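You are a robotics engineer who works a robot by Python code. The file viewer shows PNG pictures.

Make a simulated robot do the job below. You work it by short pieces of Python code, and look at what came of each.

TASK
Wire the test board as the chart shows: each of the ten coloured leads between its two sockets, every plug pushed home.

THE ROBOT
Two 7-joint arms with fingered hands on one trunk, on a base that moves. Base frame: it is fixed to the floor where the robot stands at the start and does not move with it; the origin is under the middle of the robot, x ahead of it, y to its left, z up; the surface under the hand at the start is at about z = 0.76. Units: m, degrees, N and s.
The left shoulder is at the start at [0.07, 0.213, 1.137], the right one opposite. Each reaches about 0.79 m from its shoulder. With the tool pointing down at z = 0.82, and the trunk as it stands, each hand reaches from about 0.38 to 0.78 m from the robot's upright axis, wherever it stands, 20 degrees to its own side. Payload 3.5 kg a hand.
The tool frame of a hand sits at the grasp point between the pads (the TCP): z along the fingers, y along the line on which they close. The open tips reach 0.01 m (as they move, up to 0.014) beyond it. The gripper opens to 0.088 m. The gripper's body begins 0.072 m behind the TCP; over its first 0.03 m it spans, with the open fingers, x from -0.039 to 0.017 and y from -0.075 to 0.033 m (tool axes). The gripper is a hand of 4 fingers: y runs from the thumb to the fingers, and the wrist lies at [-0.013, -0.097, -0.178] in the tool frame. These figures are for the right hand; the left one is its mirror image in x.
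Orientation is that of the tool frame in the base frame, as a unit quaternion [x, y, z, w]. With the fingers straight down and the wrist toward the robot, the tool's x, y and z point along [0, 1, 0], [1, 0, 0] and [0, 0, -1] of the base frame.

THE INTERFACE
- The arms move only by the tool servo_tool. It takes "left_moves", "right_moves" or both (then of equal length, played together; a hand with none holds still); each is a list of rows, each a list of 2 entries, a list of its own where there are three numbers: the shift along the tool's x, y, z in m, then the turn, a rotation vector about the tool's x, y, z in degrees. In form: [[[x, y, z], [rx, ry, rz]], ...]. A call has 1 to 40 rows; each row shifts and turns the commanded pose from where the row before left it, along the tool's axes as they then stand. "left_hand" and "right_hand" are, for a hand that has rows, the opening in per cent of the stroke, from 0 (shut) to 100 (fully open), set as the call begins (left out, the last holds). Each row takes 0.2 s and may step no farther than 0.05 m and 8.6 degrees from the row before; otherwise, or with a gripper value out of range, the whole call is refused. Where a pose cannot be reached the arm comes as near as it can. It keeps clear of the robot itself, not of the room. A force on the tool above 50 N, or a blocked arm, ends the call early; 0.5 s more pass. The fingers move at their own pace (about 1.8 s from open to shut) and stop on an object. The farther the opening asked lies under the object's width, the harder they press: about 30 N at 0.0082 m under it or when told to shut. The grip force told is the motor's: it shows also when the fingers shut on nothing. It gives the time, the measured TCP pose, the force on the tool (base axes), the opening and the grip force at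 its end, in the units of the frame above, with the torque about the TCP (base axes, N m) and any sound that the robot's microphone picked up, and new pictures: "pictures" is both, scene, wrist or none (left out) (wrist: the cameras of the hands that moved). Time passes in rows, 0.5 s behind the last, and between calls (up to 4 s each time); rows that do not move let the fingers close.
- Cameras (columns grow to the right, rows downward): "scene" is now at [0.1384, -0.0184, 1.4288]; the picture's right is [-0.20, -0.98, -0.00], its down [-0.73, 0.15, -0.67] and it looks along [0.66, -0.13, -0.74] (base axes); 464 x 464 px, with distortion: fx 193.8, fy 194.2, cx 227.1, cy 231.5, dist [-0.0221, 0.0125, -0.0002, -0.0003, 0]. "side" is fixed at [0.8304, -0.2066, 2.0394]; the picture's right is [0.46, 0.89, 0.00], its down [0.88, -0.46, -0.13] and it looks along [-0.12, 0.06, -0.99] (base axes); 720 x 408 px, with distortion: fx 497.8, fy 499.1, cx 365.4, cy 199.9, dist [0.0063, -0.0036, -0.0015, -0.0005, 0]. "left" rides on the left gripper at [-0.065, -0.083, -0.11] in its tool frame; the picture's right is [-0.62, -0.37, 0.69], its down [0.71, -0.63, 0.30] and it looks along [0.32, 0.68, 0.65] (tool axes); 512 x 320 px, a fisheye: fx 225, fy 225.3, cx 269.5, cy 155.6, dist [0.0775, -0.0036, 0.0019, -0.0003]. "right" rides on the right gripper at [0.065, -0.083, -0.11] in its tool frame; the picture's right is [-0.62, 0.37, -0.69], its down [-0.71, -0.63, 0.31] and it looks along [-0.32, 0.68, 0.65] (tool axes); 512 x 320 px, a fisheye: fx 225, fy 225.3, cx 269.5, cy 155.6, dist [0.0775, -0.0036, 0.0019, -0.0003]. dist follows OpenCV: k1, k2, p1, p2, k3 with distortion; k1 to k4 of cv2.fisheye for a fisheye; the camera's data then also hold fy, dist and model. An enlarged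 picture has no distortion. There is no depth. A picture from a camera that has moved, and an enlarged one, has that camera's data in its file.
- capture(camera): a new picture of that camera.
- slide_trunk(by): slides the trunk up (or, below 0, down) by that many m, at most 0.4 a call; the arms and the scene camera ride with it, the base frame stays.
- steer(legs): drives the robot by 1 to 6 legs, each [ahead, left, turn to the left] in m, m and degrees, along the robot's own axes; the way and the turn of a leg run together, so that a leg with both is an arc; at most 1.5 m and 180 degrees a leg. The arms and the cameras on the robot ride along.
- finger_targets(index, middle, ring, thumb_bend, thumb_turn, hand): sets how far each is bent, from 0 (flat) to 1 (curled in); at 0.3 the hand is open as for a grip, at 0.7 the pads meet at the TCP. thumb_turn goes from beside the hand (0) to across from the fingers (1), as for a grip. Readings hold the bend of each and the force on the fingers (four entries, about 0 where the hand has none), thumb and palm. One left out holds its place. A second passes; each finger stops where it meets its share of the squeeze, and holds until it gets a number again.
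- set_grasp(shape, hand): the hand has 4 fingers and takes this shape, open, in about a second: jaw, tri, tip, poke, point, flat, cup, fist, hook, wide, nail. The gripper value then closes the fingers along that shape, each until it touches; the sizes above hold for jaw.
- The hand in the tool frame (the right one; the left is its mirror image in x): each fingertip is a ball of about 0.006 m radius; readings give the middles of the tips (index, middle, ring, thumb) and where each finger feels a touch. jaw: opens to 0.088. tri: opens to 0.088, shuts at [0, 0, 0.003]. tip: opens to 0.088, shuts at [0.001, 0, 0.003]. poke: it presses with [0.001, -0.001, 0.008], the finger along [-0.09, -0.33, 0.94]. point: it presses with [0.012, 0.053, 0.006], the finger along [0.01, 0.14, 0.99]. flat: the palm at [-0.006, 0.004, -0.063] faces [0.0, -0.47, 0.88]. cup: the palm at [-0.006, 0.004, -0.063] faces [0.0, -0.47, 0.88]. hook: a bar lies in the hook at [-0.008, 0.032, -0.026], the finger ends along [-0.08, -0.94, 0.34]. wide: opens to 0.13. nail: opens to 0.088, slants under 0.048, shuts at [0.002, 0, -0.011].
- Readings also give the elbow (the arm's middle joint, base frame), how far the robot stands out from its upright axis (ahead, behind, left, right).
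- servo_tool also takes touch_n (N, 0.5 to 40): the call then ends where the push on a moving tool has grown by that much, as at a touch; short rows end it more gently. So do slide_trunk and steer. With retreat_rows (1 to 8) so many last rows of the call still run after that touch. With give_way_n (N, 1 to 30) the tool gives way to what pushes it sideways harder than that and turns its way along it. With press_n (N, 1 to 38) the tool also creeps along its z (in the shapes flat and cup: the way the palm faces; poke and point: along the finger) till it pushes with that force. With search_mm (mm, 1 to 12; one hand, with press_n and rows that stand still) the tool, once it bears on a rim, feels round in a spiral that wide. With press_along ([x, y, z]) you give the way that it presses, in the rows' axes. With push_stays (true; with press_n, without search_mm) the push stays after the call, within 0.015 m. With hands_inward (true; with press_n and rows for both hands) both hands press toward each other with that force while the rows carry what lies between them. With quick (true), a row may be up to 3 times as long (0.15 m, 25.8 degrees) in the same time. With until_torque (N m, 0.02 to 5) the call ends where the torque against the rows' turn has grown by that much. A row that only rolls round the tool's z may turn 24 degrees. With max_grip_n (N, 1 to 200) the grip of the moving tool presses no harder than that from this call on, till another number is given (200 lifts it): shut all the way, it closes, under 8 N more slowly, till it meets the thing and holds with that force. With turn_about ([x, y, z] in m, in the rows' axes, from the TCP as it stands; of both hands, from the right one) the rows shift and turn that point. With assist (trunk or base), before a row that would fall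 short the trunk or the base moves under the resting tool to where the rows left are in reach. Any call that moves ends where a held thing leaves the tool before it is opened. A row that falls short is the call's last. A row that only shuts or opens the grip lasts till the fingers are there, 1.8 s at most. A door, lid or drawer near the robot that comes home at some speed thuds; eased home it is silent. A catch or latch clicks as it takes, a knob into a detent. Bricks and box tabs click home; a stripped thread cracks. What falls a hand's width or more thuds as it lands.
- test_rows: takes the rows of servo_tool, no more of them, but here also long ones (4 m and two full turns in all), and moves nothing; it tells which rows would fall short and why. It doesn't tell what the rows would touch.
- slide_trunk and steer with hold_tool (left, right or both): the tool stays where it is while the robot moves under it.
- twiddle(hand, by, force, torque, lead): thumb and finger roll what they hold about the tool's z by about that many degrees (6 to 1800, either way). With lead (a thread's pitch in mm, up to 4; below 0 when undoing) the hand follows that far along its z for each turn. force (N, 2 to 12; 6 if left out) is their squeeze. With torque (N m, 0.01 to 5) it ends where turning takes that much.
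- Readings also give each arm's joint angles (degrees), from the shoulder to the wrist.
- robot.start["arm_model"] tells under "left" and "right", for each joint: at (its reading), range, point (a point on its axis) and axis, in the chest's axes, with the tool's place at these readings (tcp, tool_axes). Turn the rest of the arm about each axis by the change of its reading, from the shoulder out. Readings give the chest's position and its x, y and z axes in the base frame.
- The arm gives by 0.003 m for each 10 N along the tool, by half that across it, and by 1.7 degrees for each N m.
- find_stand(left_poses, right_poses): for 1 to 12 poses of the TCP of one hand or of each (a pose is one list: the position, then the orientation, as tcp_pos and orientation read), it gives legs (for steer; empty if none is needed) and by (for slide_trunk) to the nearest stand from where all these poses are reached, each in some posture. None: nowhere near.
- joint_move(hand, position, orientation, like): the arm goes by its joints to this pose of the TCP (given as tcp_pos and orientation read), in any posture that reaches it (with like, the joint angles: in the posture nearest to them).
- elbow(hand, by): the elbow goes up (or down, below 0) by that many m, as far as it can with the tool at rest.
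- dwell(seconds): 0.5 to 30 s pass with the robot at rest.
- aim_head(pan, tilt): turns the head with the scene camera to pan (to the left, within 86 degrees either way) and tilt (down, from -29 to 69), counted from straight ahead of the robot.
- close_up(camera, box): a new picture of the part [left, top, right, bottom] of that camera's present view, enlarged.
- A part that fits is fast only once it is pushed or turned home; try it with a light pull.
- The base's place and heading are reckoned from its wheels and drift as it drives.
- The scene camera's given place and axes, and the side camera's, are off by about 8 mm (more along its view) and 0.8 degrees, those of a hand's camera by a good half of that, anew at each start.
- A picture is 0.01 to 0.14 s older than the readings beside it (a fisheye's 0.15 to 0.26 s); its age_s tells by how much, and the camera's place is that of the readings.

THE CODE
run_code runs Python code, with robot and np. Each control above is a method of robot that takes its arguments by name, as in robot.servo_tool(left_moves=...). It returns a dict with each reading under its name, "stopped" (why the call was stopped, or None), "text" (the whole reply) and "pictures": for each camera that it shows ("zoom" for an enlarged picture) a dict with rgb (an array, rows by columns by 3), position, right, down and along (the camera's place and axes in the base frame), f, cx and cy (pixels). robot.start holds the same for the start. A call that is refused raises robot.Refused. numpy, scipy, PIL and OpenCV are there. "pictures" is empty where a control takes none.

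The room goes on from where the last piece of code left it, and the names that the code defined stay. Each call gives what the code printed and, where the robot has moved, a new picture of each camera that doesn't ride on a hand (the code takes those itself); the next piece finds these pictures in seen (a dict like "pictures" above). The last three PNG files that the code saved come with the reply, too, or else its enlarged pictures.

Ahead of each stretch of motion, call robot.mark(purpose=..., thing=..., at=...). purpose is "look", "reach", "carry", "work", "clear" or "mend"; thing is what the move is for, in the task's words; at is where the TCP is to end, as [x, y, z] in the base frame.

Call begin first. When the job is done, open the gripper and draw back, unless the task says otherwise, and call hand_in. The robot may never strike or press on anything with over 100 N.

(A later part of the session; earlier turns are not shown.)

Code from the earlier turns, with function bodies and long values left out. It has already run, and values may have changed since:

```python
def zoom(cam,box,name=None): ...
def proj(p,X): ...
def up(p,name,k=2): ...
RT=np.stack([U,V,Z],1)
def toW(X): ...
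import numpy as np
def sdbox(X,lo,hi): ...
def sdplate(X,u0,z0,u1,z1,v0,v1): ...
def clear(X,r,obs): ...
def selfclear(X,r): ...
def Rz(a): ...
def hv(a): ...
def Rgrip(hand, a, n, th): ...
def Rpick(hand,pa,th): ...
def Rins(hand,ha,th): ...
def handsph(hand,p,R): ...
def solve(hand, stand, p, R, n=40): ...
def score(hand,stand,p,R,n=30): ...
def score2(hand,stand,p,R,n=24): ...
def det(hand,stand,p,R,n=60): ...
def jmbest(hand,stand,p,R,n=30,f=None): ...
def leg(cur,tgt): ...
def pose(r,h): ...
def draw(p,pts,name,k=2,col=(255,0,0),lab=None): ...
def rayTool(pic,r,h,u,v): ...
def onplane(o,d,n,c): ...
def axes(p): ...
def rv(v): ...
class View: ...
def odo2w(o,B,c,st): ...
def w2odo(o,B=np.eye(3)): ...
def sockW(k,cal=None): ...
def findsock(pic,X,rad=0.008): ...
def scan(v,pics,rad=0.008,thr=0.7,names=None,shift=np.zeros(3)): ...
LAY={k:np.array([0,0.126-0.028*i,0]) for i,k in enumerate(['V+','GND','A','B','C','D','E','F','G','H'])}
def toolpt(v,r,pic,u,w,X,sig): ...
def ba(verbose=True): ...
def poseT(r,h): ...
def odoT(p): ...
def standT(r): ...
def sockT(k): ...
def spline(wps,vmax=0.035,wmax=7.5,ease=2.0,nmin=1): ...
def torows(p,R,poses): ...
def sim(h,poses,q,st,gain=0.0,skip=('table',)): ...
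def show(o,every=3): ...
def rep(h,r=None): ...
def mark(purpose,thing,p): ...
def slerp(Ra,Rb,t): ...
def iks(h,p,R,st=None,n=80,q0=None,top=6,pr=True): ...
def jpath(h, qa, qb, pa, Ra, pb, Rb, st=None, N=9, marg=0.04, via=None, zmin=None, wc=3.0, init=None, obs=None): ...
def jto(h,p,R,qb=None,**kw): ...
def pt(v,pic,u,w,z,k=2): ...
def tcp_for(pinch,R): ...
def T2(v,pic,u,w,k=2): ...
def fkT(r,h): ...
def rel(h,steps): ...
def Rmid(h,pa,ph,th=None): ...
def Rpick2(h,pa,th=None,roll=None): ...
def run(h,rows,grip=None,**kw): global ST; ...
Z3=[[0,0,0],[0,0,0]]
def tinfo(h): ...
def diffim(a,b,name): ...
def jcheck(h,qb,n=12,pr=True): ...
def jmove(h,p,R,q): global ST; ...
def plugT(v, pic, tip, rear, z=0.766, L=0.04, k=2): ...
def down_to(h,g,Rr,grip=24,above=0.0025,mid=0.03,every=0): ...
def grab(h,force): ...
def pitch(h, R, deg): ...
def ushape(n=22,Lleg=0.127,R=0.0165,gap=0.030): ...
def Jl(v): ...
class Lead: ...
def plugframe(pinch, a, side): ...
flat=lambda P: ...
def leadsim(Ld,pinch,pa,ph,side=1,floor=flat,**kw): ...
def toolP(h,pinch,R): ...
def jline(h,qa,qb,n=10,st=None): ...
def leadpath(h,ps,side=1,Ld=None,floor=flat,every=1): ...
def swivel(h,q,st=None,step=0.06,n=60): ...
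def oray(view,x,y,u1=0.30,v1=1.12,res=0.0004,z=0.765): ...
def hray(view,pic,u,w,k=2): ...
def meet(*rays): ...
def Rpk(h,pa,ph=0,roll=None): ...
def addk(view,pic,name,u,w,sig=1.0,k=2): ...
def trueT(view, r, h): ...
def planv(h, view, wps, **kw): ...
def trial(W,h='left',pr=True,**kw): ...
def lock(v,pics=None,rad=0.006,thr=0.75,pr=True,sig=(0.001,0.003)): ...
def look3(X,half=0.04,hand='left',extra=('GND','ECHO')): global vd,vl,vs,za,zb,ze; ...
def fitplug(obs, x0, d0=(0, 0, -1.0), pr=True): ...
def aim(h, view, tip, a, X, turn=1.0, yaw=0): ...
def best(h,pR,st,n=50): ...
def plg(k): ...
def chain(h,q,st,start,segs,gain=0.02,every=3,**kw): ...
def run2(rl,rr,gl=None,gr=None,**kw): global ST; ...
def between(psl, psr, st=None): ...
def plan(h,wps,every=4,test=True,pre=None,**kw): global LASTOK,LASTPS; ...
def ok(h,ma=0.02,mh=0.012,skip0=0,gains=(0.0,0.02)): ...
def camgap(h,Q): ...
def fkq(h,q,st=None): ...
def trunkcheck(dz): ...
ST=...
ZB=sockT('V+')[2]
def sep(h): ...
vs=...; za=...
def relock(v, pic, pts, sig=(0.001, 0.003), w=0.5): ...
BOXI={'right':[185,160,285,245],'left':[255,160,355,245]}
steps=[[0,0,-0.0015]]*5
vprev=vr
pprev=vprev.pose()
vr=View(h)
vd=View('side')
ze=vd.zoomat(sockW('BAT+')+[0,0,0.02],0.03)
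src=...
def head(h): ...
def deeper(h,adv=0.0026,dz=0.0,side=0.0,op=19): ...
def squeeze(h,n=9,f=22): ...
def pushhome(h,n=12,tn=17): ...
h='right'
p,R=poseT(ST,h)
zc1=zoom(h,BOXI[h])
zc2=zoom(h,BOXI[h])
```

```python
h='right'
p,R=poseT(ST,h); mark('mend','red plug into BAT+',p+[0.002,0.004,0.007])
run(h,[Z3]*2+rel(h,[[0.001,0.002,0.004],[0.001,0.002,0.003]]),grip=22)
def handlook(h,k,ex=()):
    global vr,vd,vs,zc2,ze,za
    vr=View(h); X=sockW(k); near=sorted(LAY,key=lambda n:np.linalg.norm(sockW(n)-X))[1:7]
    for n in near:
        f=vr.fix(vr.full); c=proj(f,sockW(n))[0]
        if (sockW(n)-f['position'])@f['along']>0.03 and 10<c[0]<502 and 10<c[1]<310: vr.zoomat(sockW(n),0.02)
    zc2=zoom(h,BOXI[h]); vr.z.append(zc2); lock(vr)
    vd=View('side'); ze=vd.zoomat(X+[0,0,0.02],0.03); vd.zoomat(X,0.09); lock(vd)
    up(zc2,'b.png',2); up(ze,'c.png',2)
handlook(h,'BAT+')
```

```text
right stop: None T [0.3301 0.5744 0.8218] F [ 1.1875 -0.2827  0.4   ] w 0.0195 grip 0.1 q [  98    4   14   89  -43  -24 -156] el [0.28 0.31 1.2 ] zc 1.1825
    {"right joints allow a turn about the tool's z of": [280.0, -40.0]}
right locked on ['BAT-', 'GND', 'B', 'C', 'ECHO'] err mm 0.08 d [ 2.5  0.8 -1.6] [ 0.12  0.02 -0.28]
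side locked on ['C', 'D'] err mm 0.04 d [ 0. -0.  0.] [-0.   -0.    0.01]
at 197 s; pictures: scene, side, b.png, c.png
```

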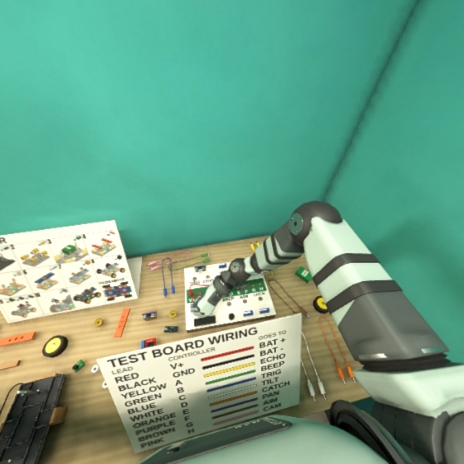

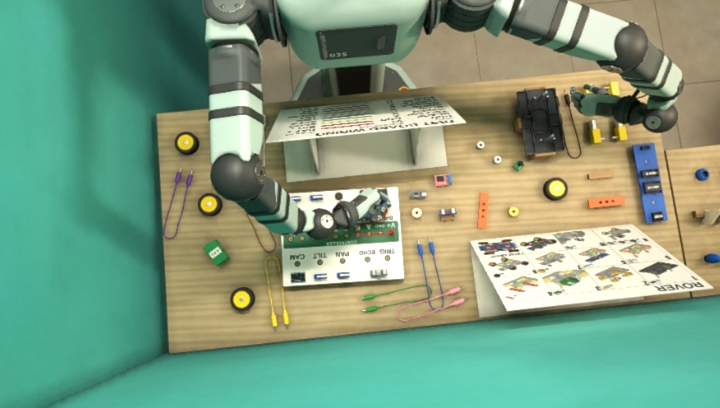

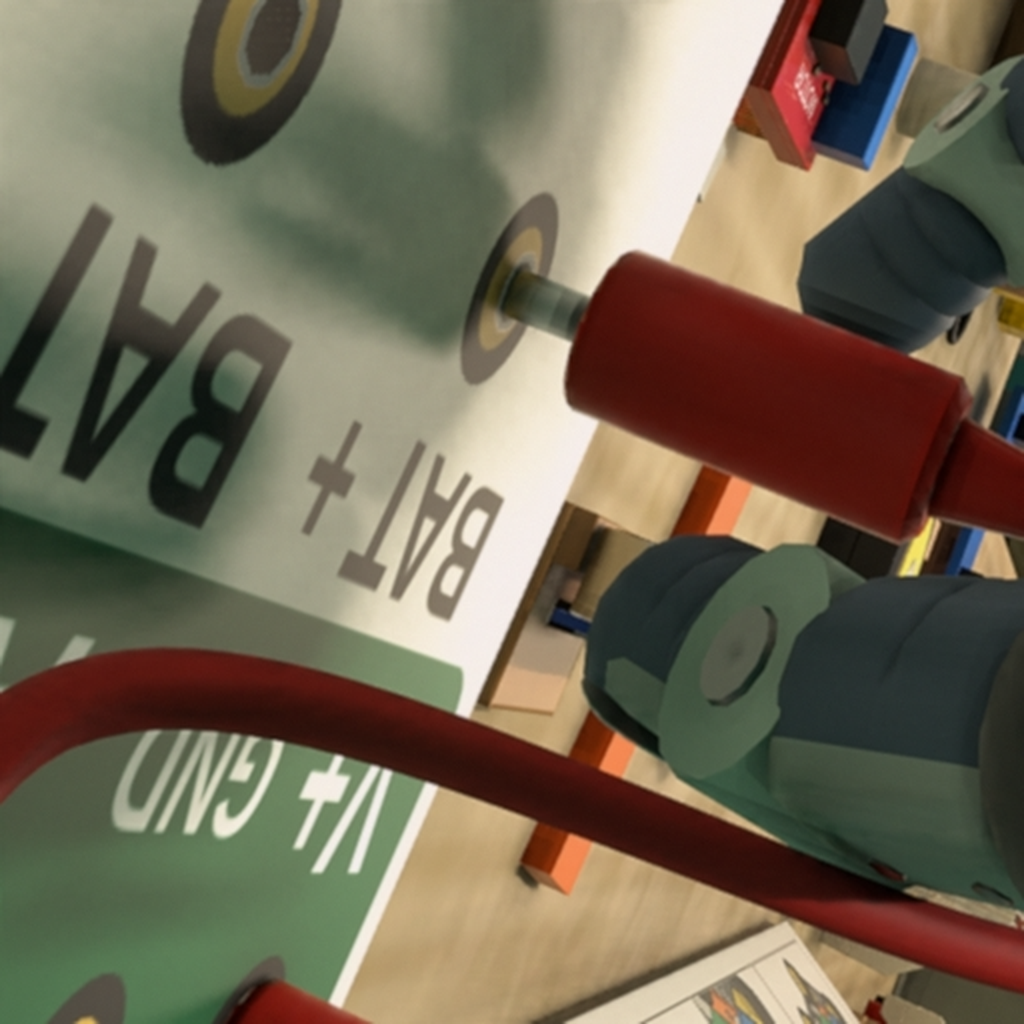

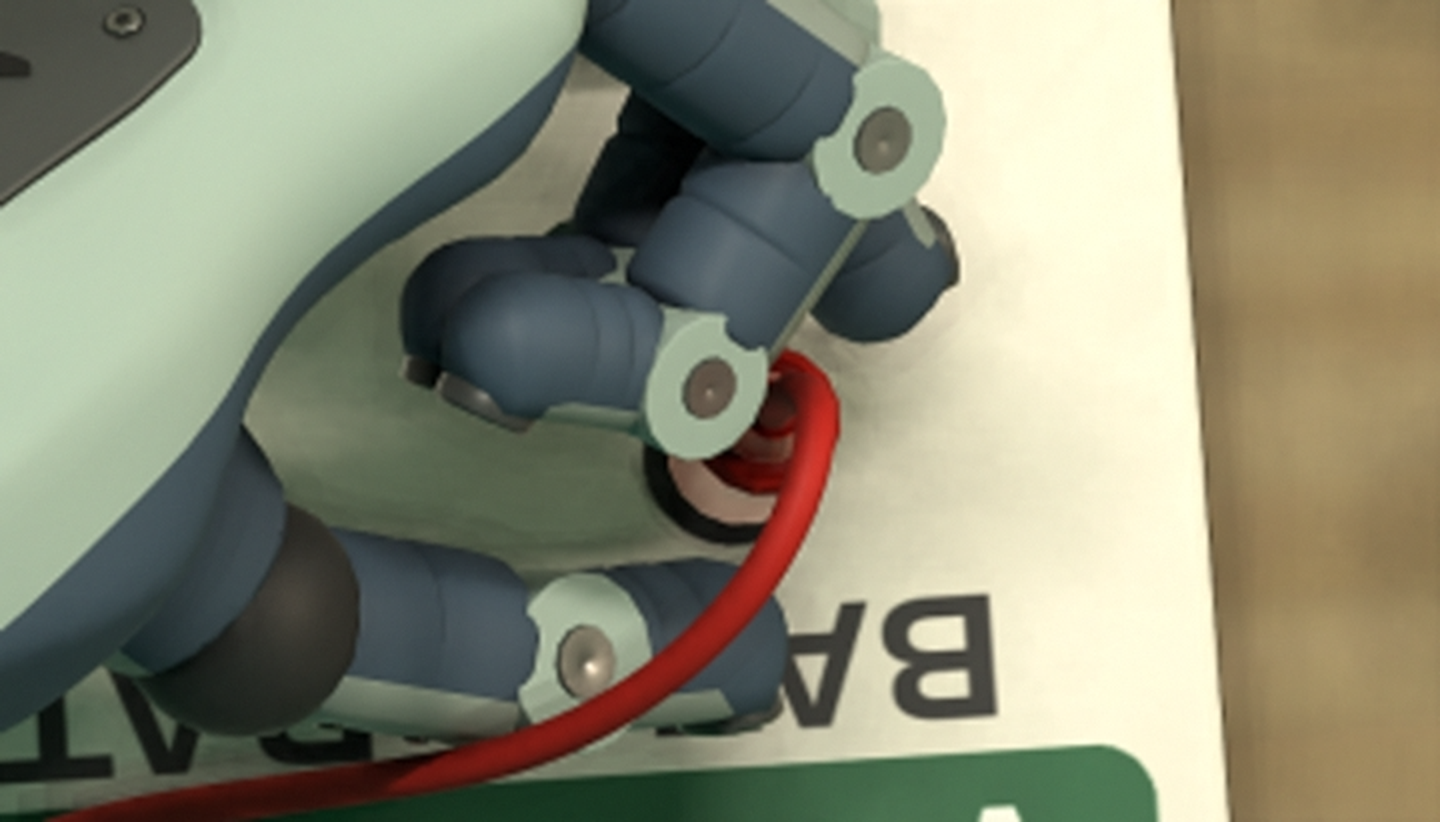

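```python
h='right'
p,R=poseT(ST,h); mark('work','red plug into BAT+',p+[0,0,-0.007])
run(h,rel(h,[-0.0006*hv(head(h))+0.0005*hv(head(h)+90)])+[Z3]*10,grip=0,max_grip_n=22); tinfo(h); print('sep',sep(h))
vd=View('side'); ze=vd.zoomat(sockW('BAT+')+[0,0,0.02],0.03); up(ze,'a.png',2)
if ST[h+'_finger forces'][0]>7 and sep(h)>0.0175: pushhome(h,n=10)
zc2=zoom(h,BOXI[h]); up(zc2,'b.png',2); vd=View('side'); ze=vd.zoomat(sockW('BAT+')+[0,0,0.02],0.03); up(ze,'c.png',2)
```

```text
right stop: None T [0.3311 0.5777 0.8219] F [ 1.6557  6.1407 -0.5   ] w 0.004 grip 22.1 q [  98    4   14   89  -43  -24 -155] el [0.28 0.31 1.2 ] zc 1.184
    {'left_mean force': [-0.19, -0.08, -0.05], 'right_mean force': [3.46, 5.02, 0.19], 'right_touch': [[0.003, 0.0025, -0.0029], None, None, [0.0006, -0.0041, -0.0048]], "right joints allow a turn about the tool's z of": [280.0, -40.0]}
  pinch [0.3327 0.5801 0.8192] ff [17.6, 0.1, 0.0, 0.1, 16.3, 0.0] tips [0.0023, 0.0028, 0.0027] [-0.0003, -0.0051, 0.0008] touch [[0.003, 0.0025, -0.0029], None, None, [0.0006, -0.0041, -0.0048]] depth [0.0002, None, None, -0.0028]
sep 0.0085
at 200 s; pictures: scene, side, a.png, b.png, c.png
```

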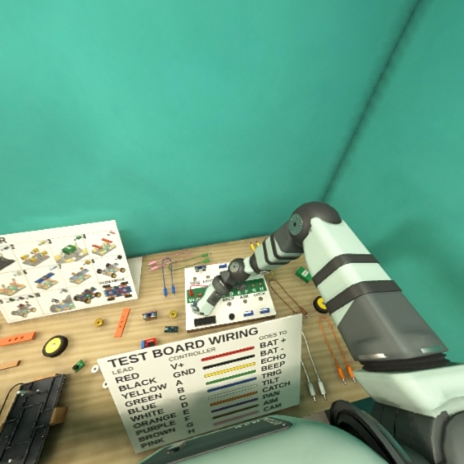

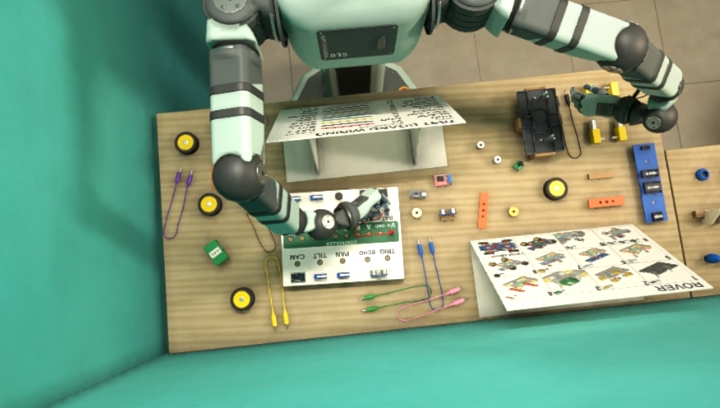

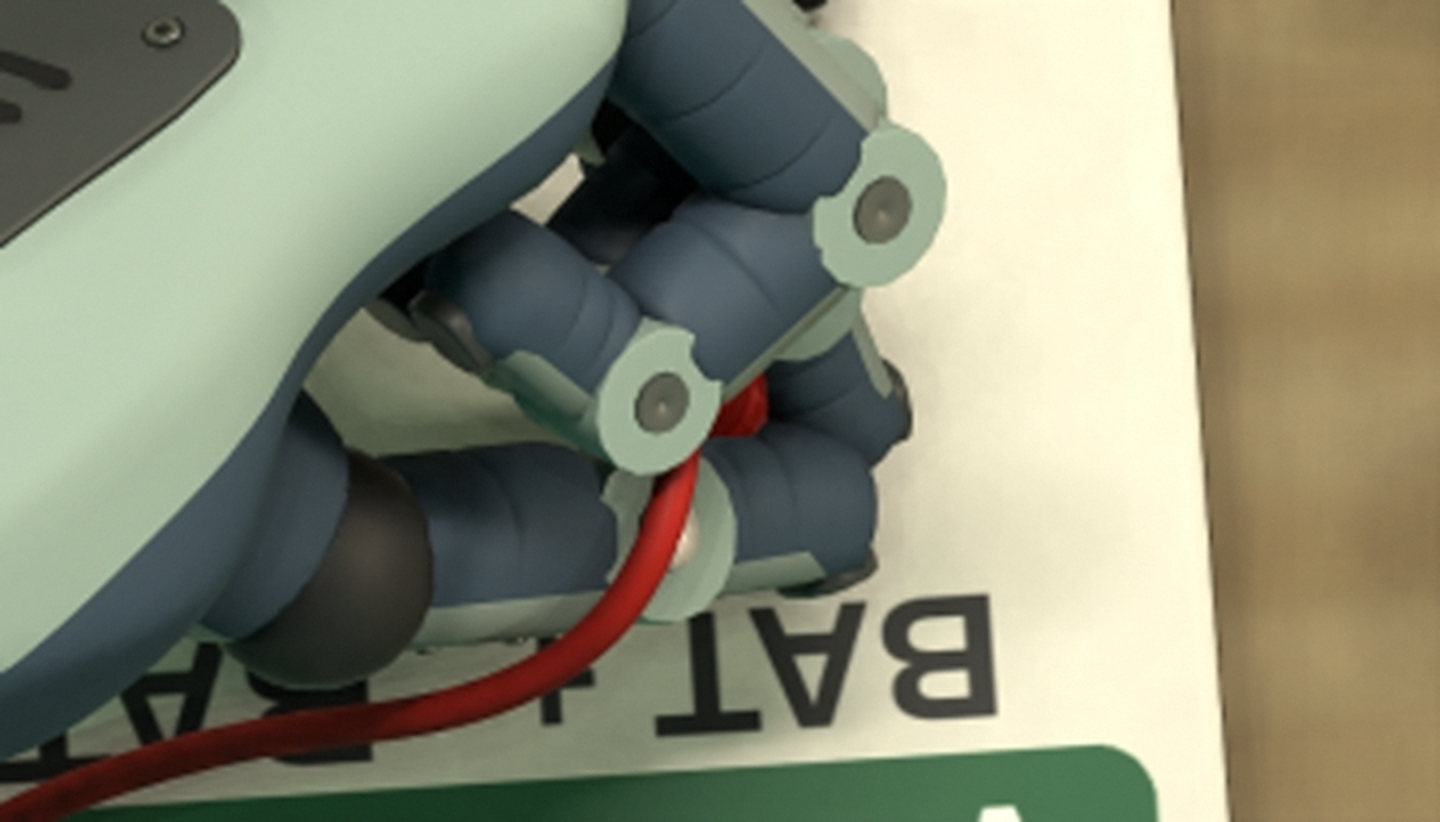

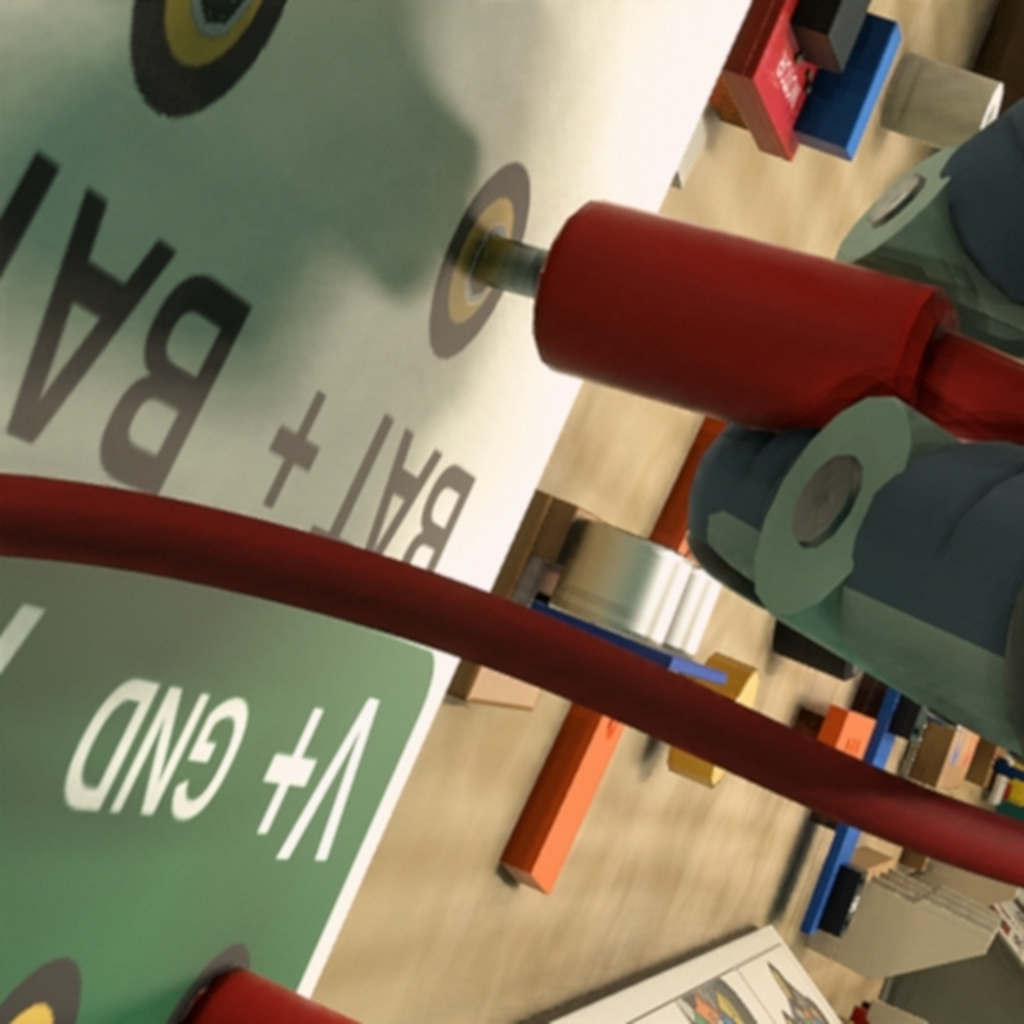

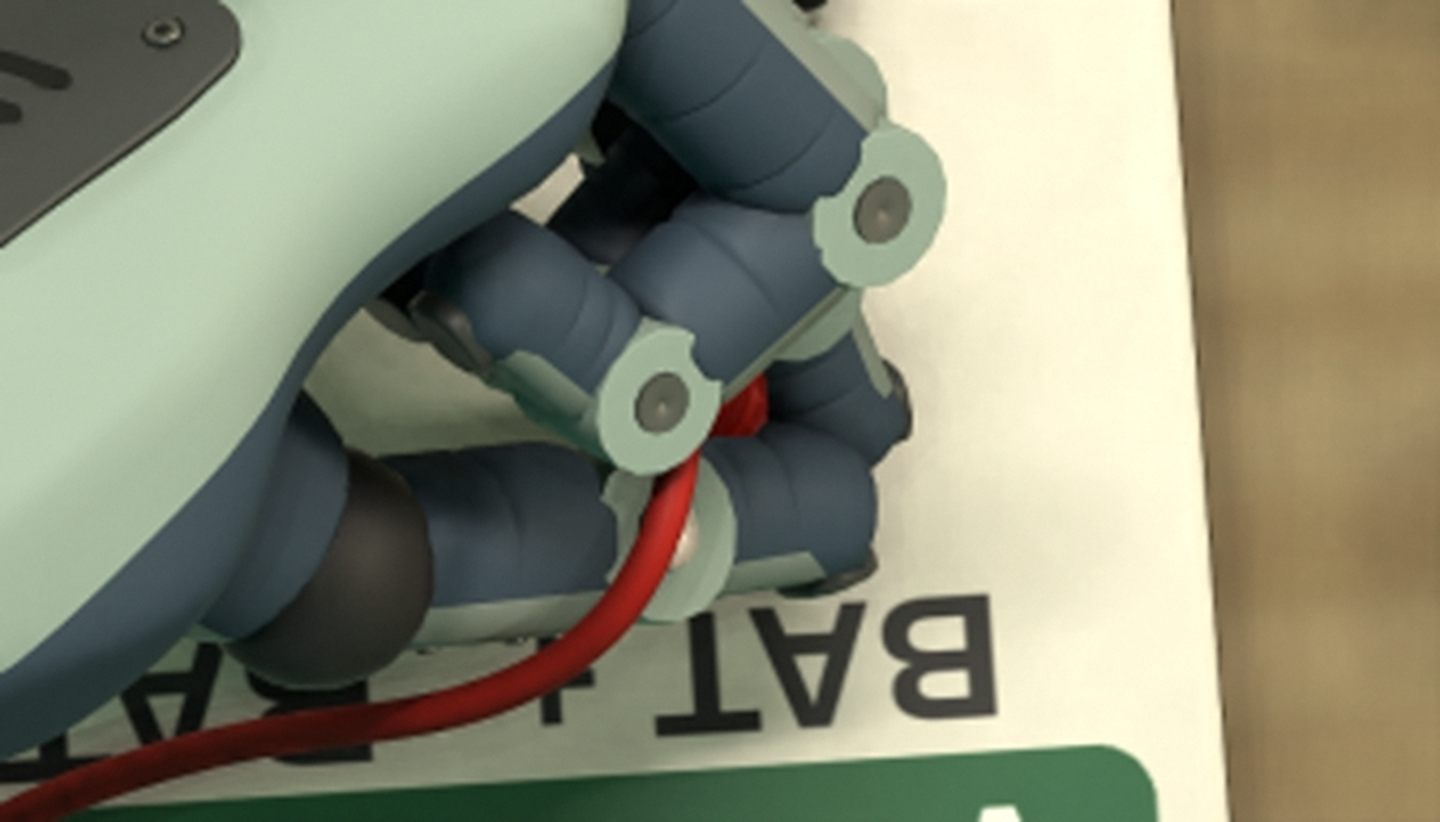

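```python
h='right'
d=-0.0022*hv(head(h))+[0,0,0.0155]
p,R=poseT(ST,h); mark('mend','red plug into BAT+',p+d)
run(h,[Z3]*2+rel(h,[d*[0.4,0.4,0.3],d*[0.4,0.4,0.4],d*[0.2,0.2,0.3]]),grip=19)
handlook(h,'BAT+')
```

```text
right stop: None T [0.3287 0.5734 0.8377] F [ 0.37   -0.3913 -0.1   ] w 0.0132 grip 0.0 q [ 101    4   14   92  -44  -23 -155] el [0.28 0.3  1.21] zc 1.1828
    {"right joints allow a turn about the tool's z of": [190.0, -40.0]}
right locked on ['BAT-', 'GND', 'B', 'C', 'TRIG', 'ECHO'] err mm 0.11 d [ 1.9  1.8 -0.9] [ 0.13  0.13 -0.11]
side locked on ['GND', 'C', 'D'] err mm 0.10 d [ 0.  -0.   0.1] [-0.01 -0.01 -0.08]
at 203 s; pictures: scene, side, b.png, c.png
```

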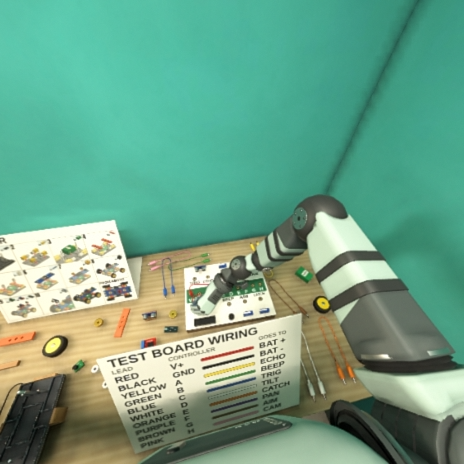

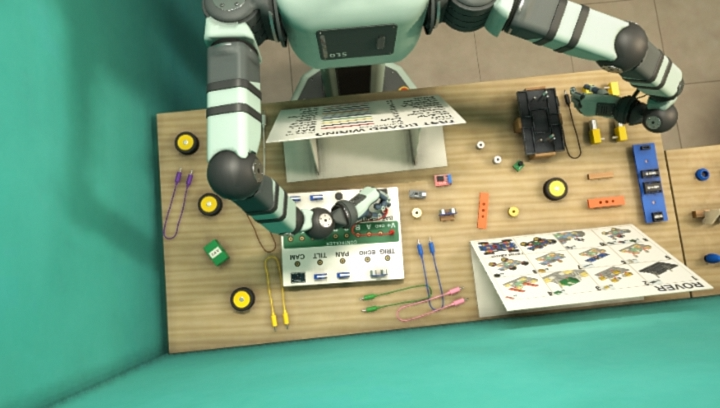

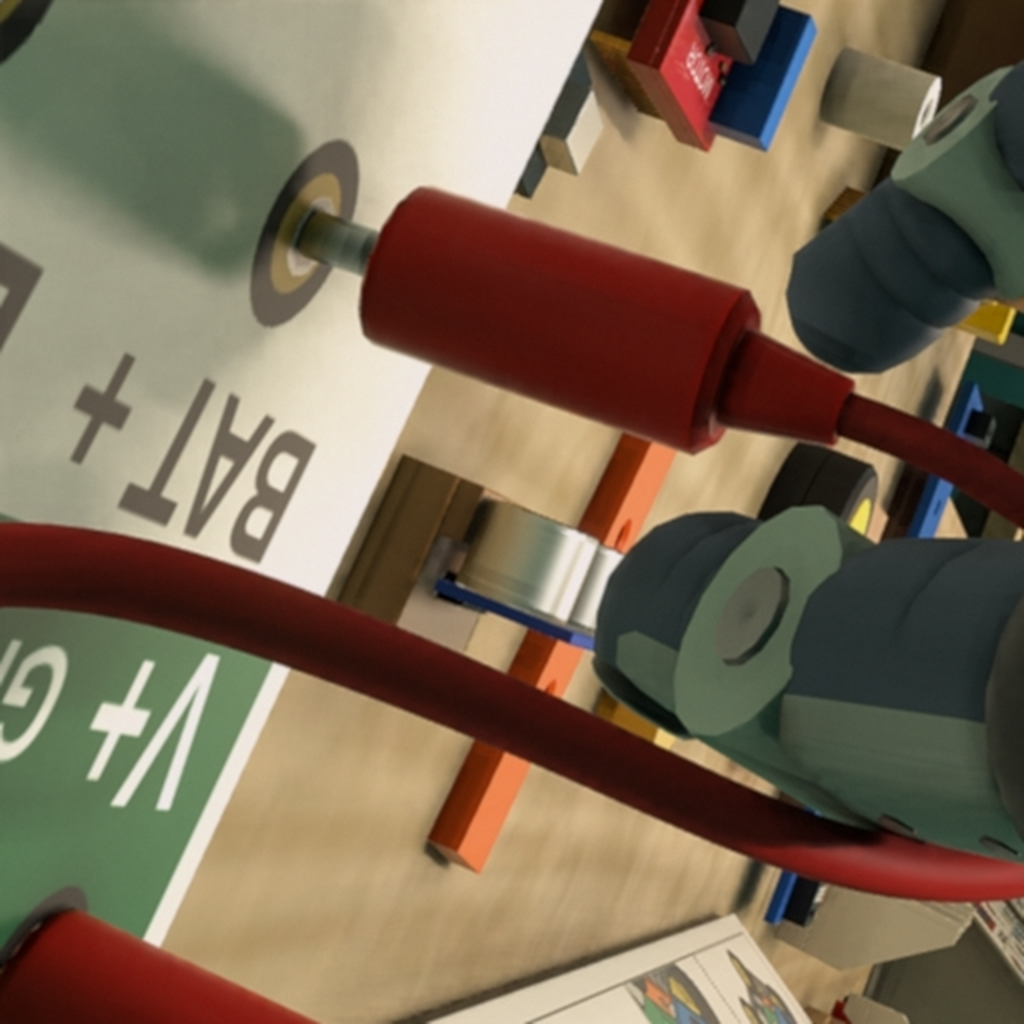

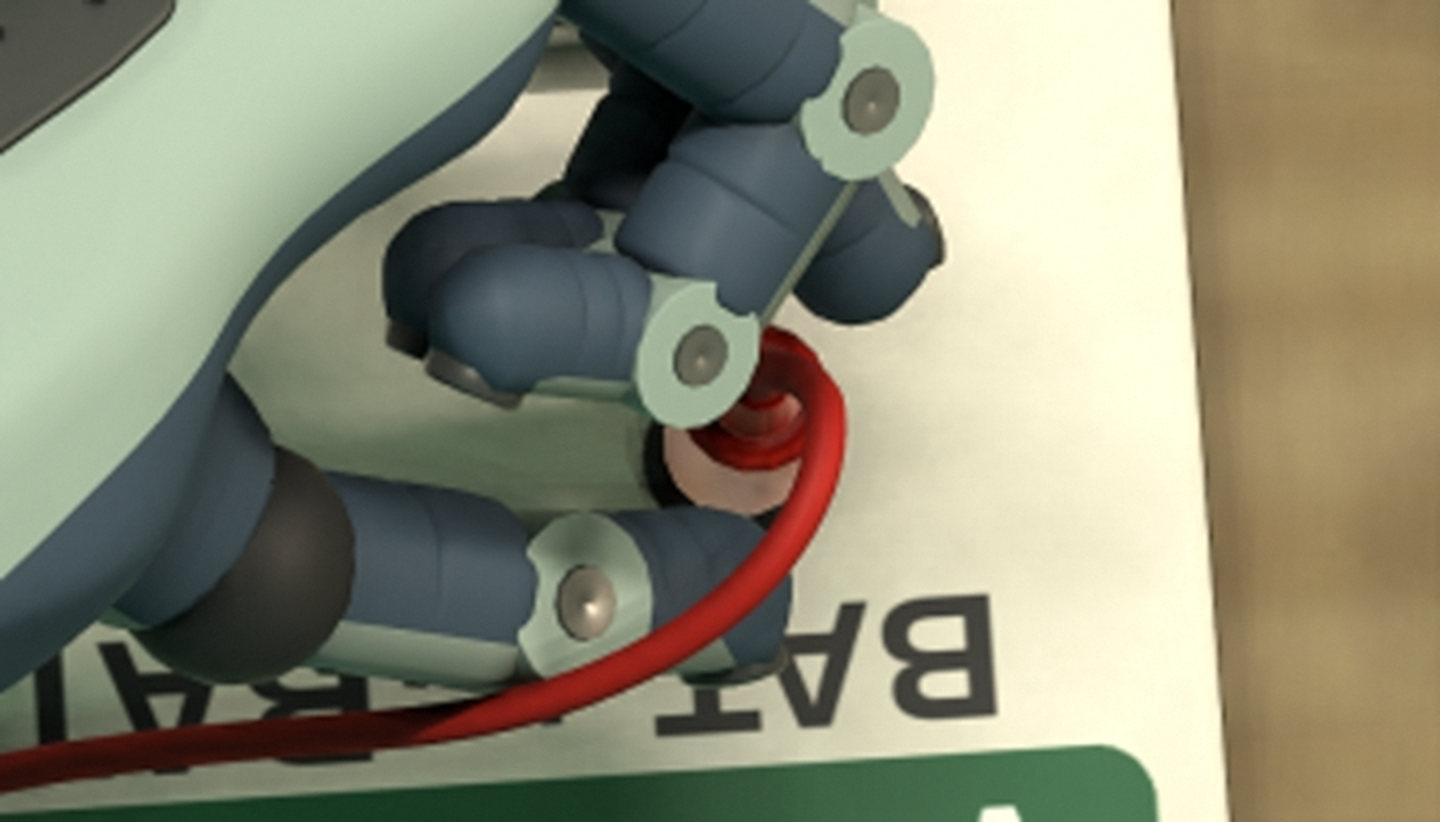

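```python
h='right'; p,R=trueT(vr,ST,h); zt=(p+R@np.array([0,0,0.0025]))[2]; print('tips z',zt-ZB,'read',poseT(ST,h)[0][2]-0.0017-ZB)
I=pt(vd,ze,860,250,zt); Th=pt(vd,ze,705,595,zt); Bo=pt(vd,ze,761,392,ZB+0.035); S=sockT('BAT+'); mid=(I+Th)/2; hd=hv(head(h)); sd=hv(head(h)+90)
print('mid',mid,'by cam',p+R@np.array([0,0,0.0025]),'read',poseT(ST,h)[0]+poseT(ST,h)[1]@np.array([0,0,0.0025]),'line dir',np.degrees(np.arctan2(*(I-Th)[[1,0]]))-90,head(h))
print('boot fwd/side',(Bo-mid)@hd,(Bo-mid)@sd,'socket',(S-mid)@hd,(S-mid)@sd)
tip,a=fitplug([(vr,zc2,'sil',440,190),(vr,zc2,'sil',735,286),(vr,zc2,'sil',385,347),(vr,zc2,'sil',680,446),(vr,zc2,'rear',730,372),(vr,zc2,'boot',845,410),(vd,ze,'rear',760,398)],S); print(tip-S)
```

```text
tips z 0.03782050262076375 read 0.03848206724612435
mid [0.3318 0.5752 0.8353] by cam [0.331  0.5775 0.8353] read [0.3296 0.5751 0.836 ] line dir 59.95545076870036 62.404332165955765
boot fwd/side -0.002427716107716514 0.001898157959680349 socket -0.0030420412619964012 0.0006272787572076376
plug tip [0.3301 0.5743 0.7916] dir [ 0.04   0.01  -0.999] tilt 2.4 heading 15 max res mm 0.60
[ 0.0003  0.0015 -0.006 ]
at 203 s; pictures: none, as the robot has not moved
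```

```python
h='right'
d=-0.0025*hv(head(h))+0.0008*hv(head(h)+90)
p,R=poseT(ST,h); mark('work','red plug into BAT+',p+d+[0,0,-0.012])
run(h,rel(h,[d*0.6,d*0.4])+[Z3],grip=5.5,max_grip_n=10); tinfo(h); print('sep',sep(h))
zc2=zoom(h,BOXI[h]); up(zc2,'b.png',2); vd=View('side'); ze=vd.zoomat(sockW('BAT+')+[0,0,0.02],0.03); up(ze,'c.png',2)
```

```text
right stop: None T [0.326  0.5711 0.8363] F [-0.6858  0.3738 -0.1   ] w 0.0067 grip 8.8 q [ 101    4   14   93  -44  -23 -156] el [0.27 0.31 1.21] zc 1.1828
    {'right_touch': [[0.0016, 0.0021, 0.0024], None, None, [0.0011, -0.0043, 0.002]], "right joints allow a turn about the tool's z of": [180.0, -40.0]}
  pinch [0.3277 0.5735 0.8336] ff [2.2, 0.0, 0.1, 0.0, 2.0, 0.1] tips [0.0012, 0.0059, 0.0037] [0.0003, -0.0091, 0.0024] touch [[0.0016, 0.0021, 0.0024], None, None, [0.0011, -0.0043, 0.002]] depth [0.0028, None, None, 0.0022]
sep 0.0151
at 204 s; pictures: scene, side, b.png, c.png
```

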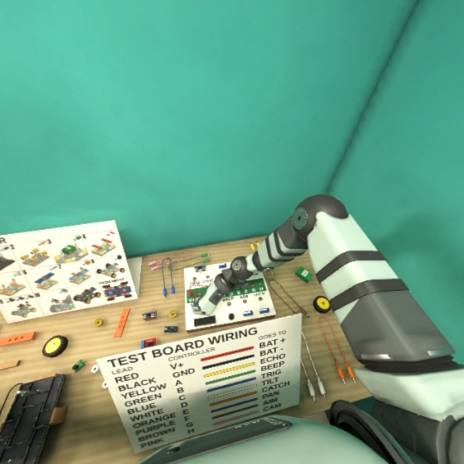

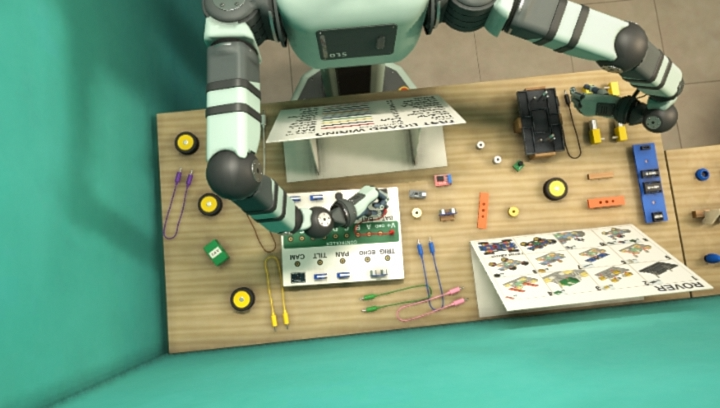

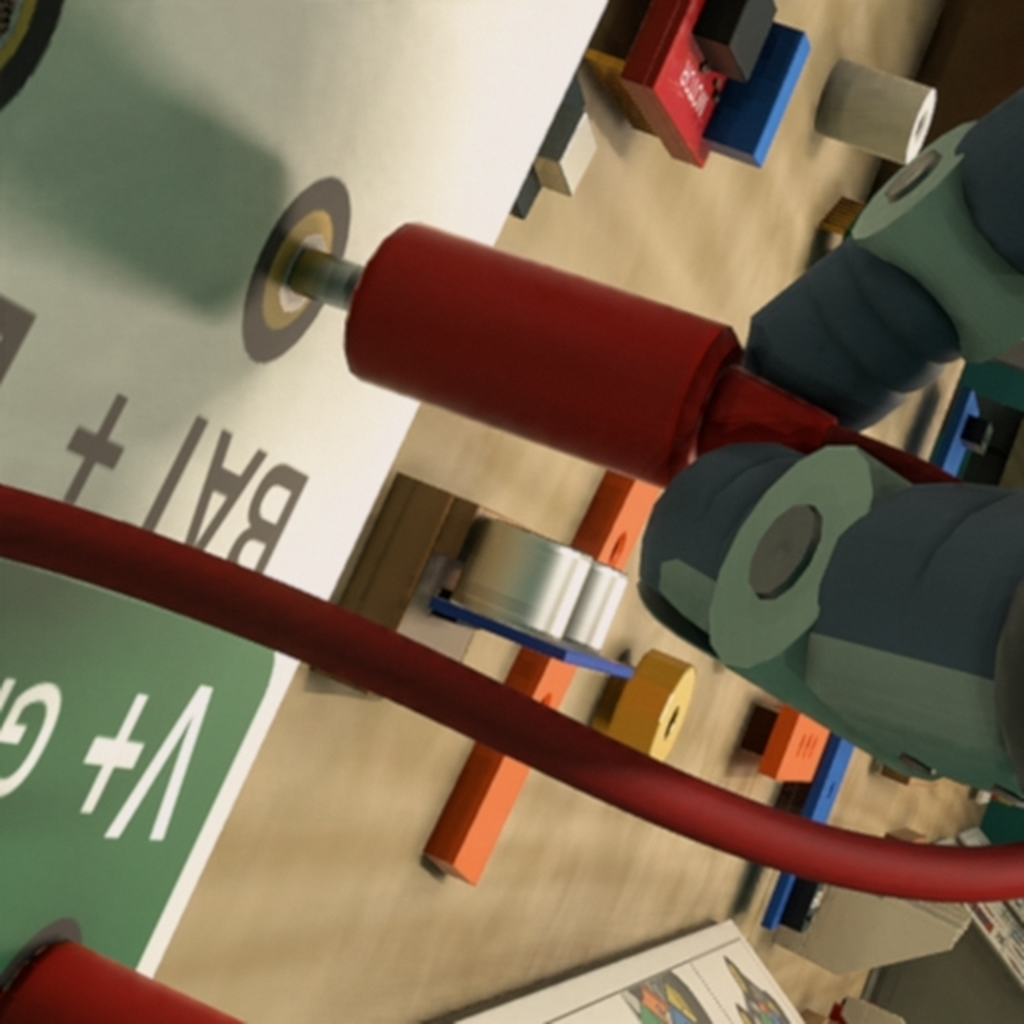

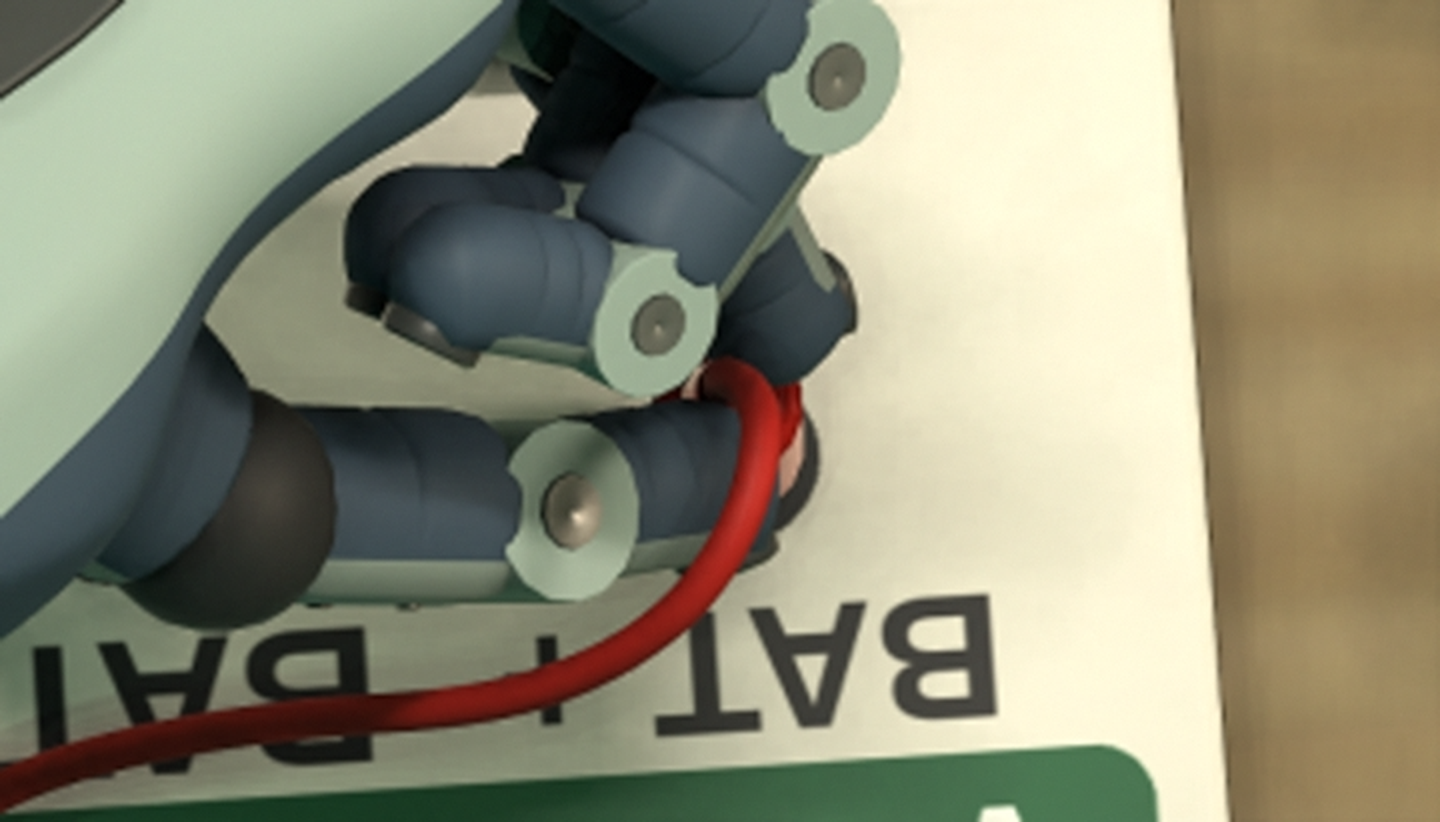

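```python
h='right'
pushhome(h,n=13,tn=17); print('sep',sep(h))
zc2=zoom(h,BOXI[h]); up(zc2,'b.png',2); vd=View('side'); ze=vd.zoomat(sockW('BAT+')+[0,0,0.02],0.03); up(ze,'c.png',2)
```

```text
right stop: None T [0.3267 0.5698 0.8184] F [0.7806 0.2015 2.9   ] w 0.0051 grip 1.9 q [  98    4   13   90  -44  -23 -156] el [0.28 0.31 1.2 ] zc 1.1827
    {'right_touch': [[0.0003, 0.0053, 0.0031], None, None, [-0.002, -0.0067, 0.003]], "right joints allow a turn about the tool's z of": [280.0, -40.0], 'heard': 'snap'}
  pinch [0.3283 0.5723 0.8157] ff [2.0, 0.1, 0.1, 0.0, 2.9, 0.0] tips [0.0007, 0.0081, 0.0051] [-0.0015, -0.0122, 0.0024] touch [[0.0003, 0.0053, 0.0031], None, None, [-0.002, -0.0067, 0.003]] depth [0.0023, None, None, 0.0006]
went [ 0.0007 -0.0012 -0.0179] heard snap
sep 0.0206
at 207 s; pictures: scene, side, b.png, c.png
```

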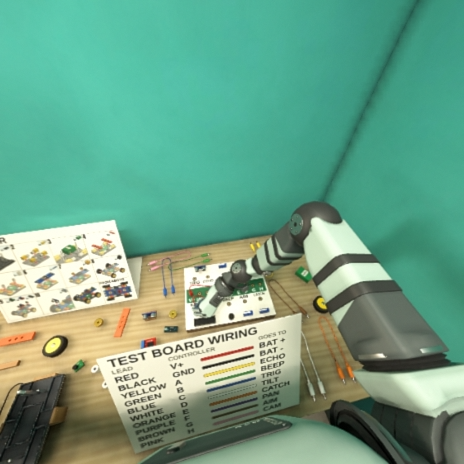

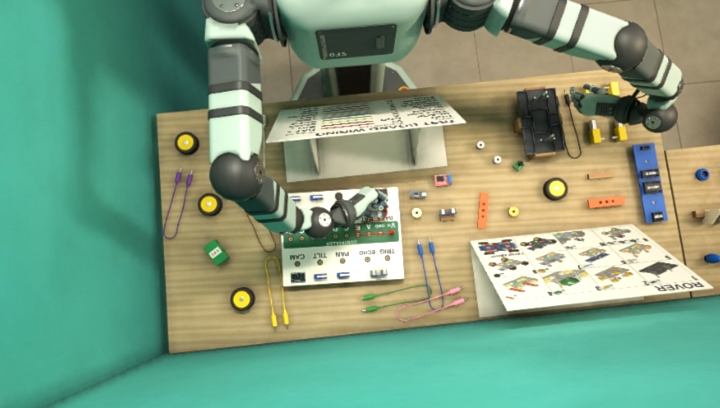

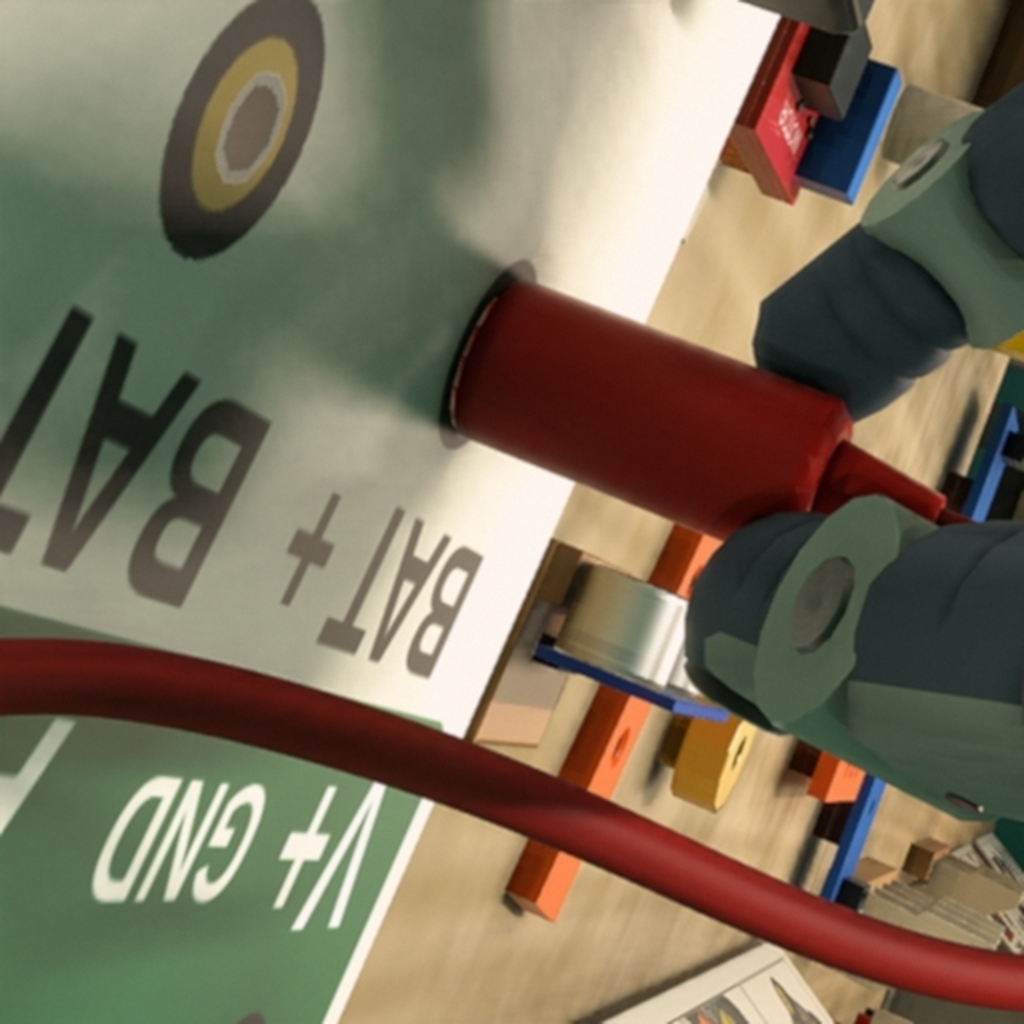

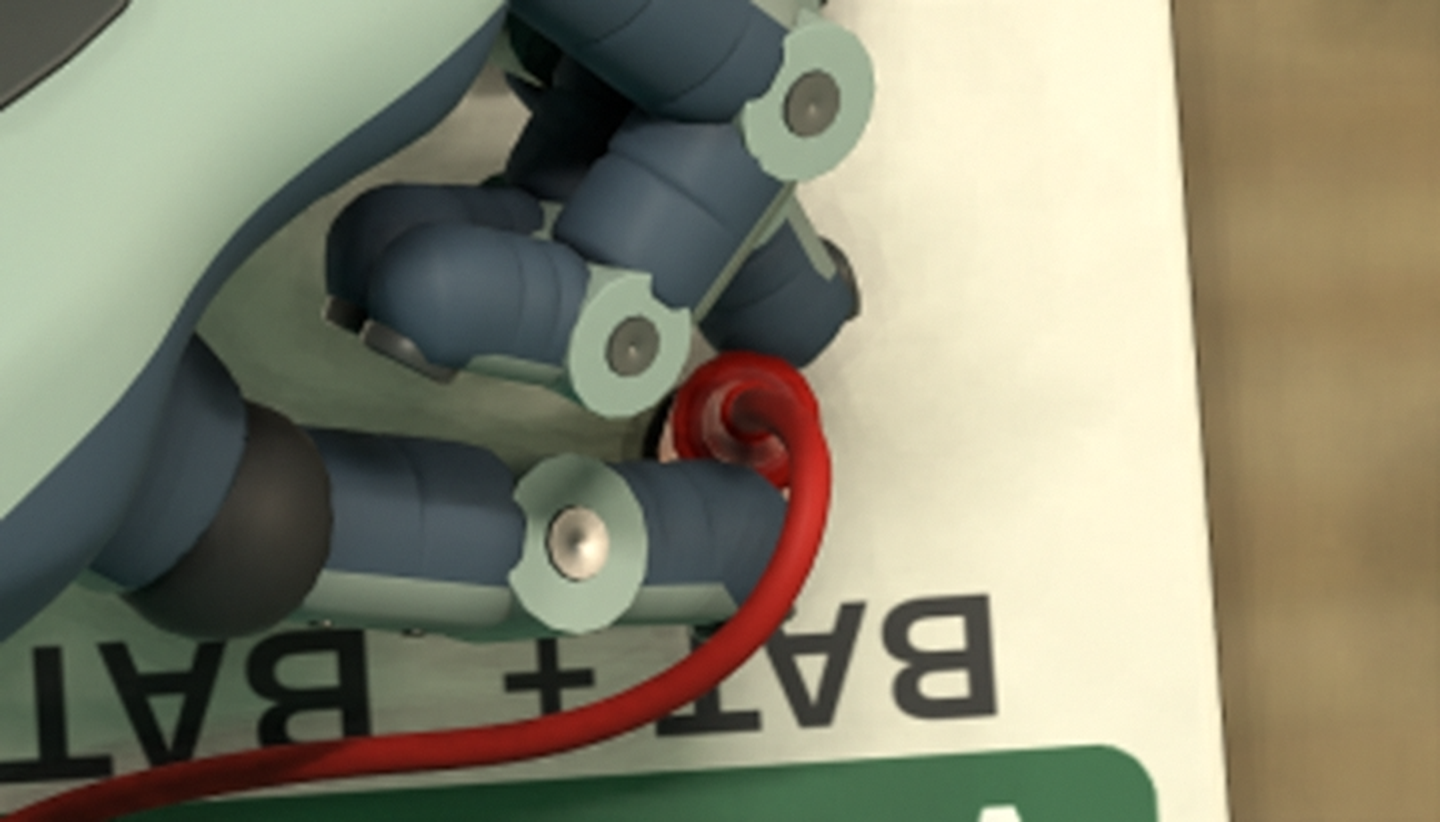

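```python
h='right'; DONE=['V+','BAT+']
p,R=poseT(ST,h); hd=hv(head(h))
W=[(p-0.02*hd+[0,0,0.012],R),(p-0.045*hd+[0,-0.03,0.06],R),(p+[0.0,-0.14,0.10],R)]
rows=plan(h,W,every=0,vmax=0.025,ease=2)
if ok(h,mh=-0.002):
    mark('clear','red lead',W[-1][0]); run(h,[Z3]+rows,grip=19)
    vs=View('scene'); vd=View('side'); vr=View(h); X=toW([0.37,0.54,0.83]); za=vs.zoomat(X,0.10); ze=vd.zoomat(X,0.10); zb=vr.zoomat(X,0.10); up(za,'a.png',2); up(ze,'b.png',2); up(zb,'c.png',2)
```

```text
gain 0.0 arm 0.095 gus @2 hand 0.008 partsN @0 maxerr 0.000 end q [ 119   19   -1  104  -50  -39 -160]
gain 0.02 arm 0.095 gus @2 hand 0.008 partsN @0 maxerr 0.000 end q [ 118   15   -6  103  -57  -37 -157]
10 rows: every row is in reach
right stop: None T [0.3265 0.4312 0.9198] F [-0.5966 -0.6664  0.9   ] w 0.014 grip 0.0 q [ 119   19   -3  105  -51  -39 -161] el [0.24 0.22 1.3 ] zc 1.1828
    {"right joints allow a turn about the tool's z of": [180.0, -20.0]}
at 211 s; pictures: scene, side, a.png, b.png, c.png
```

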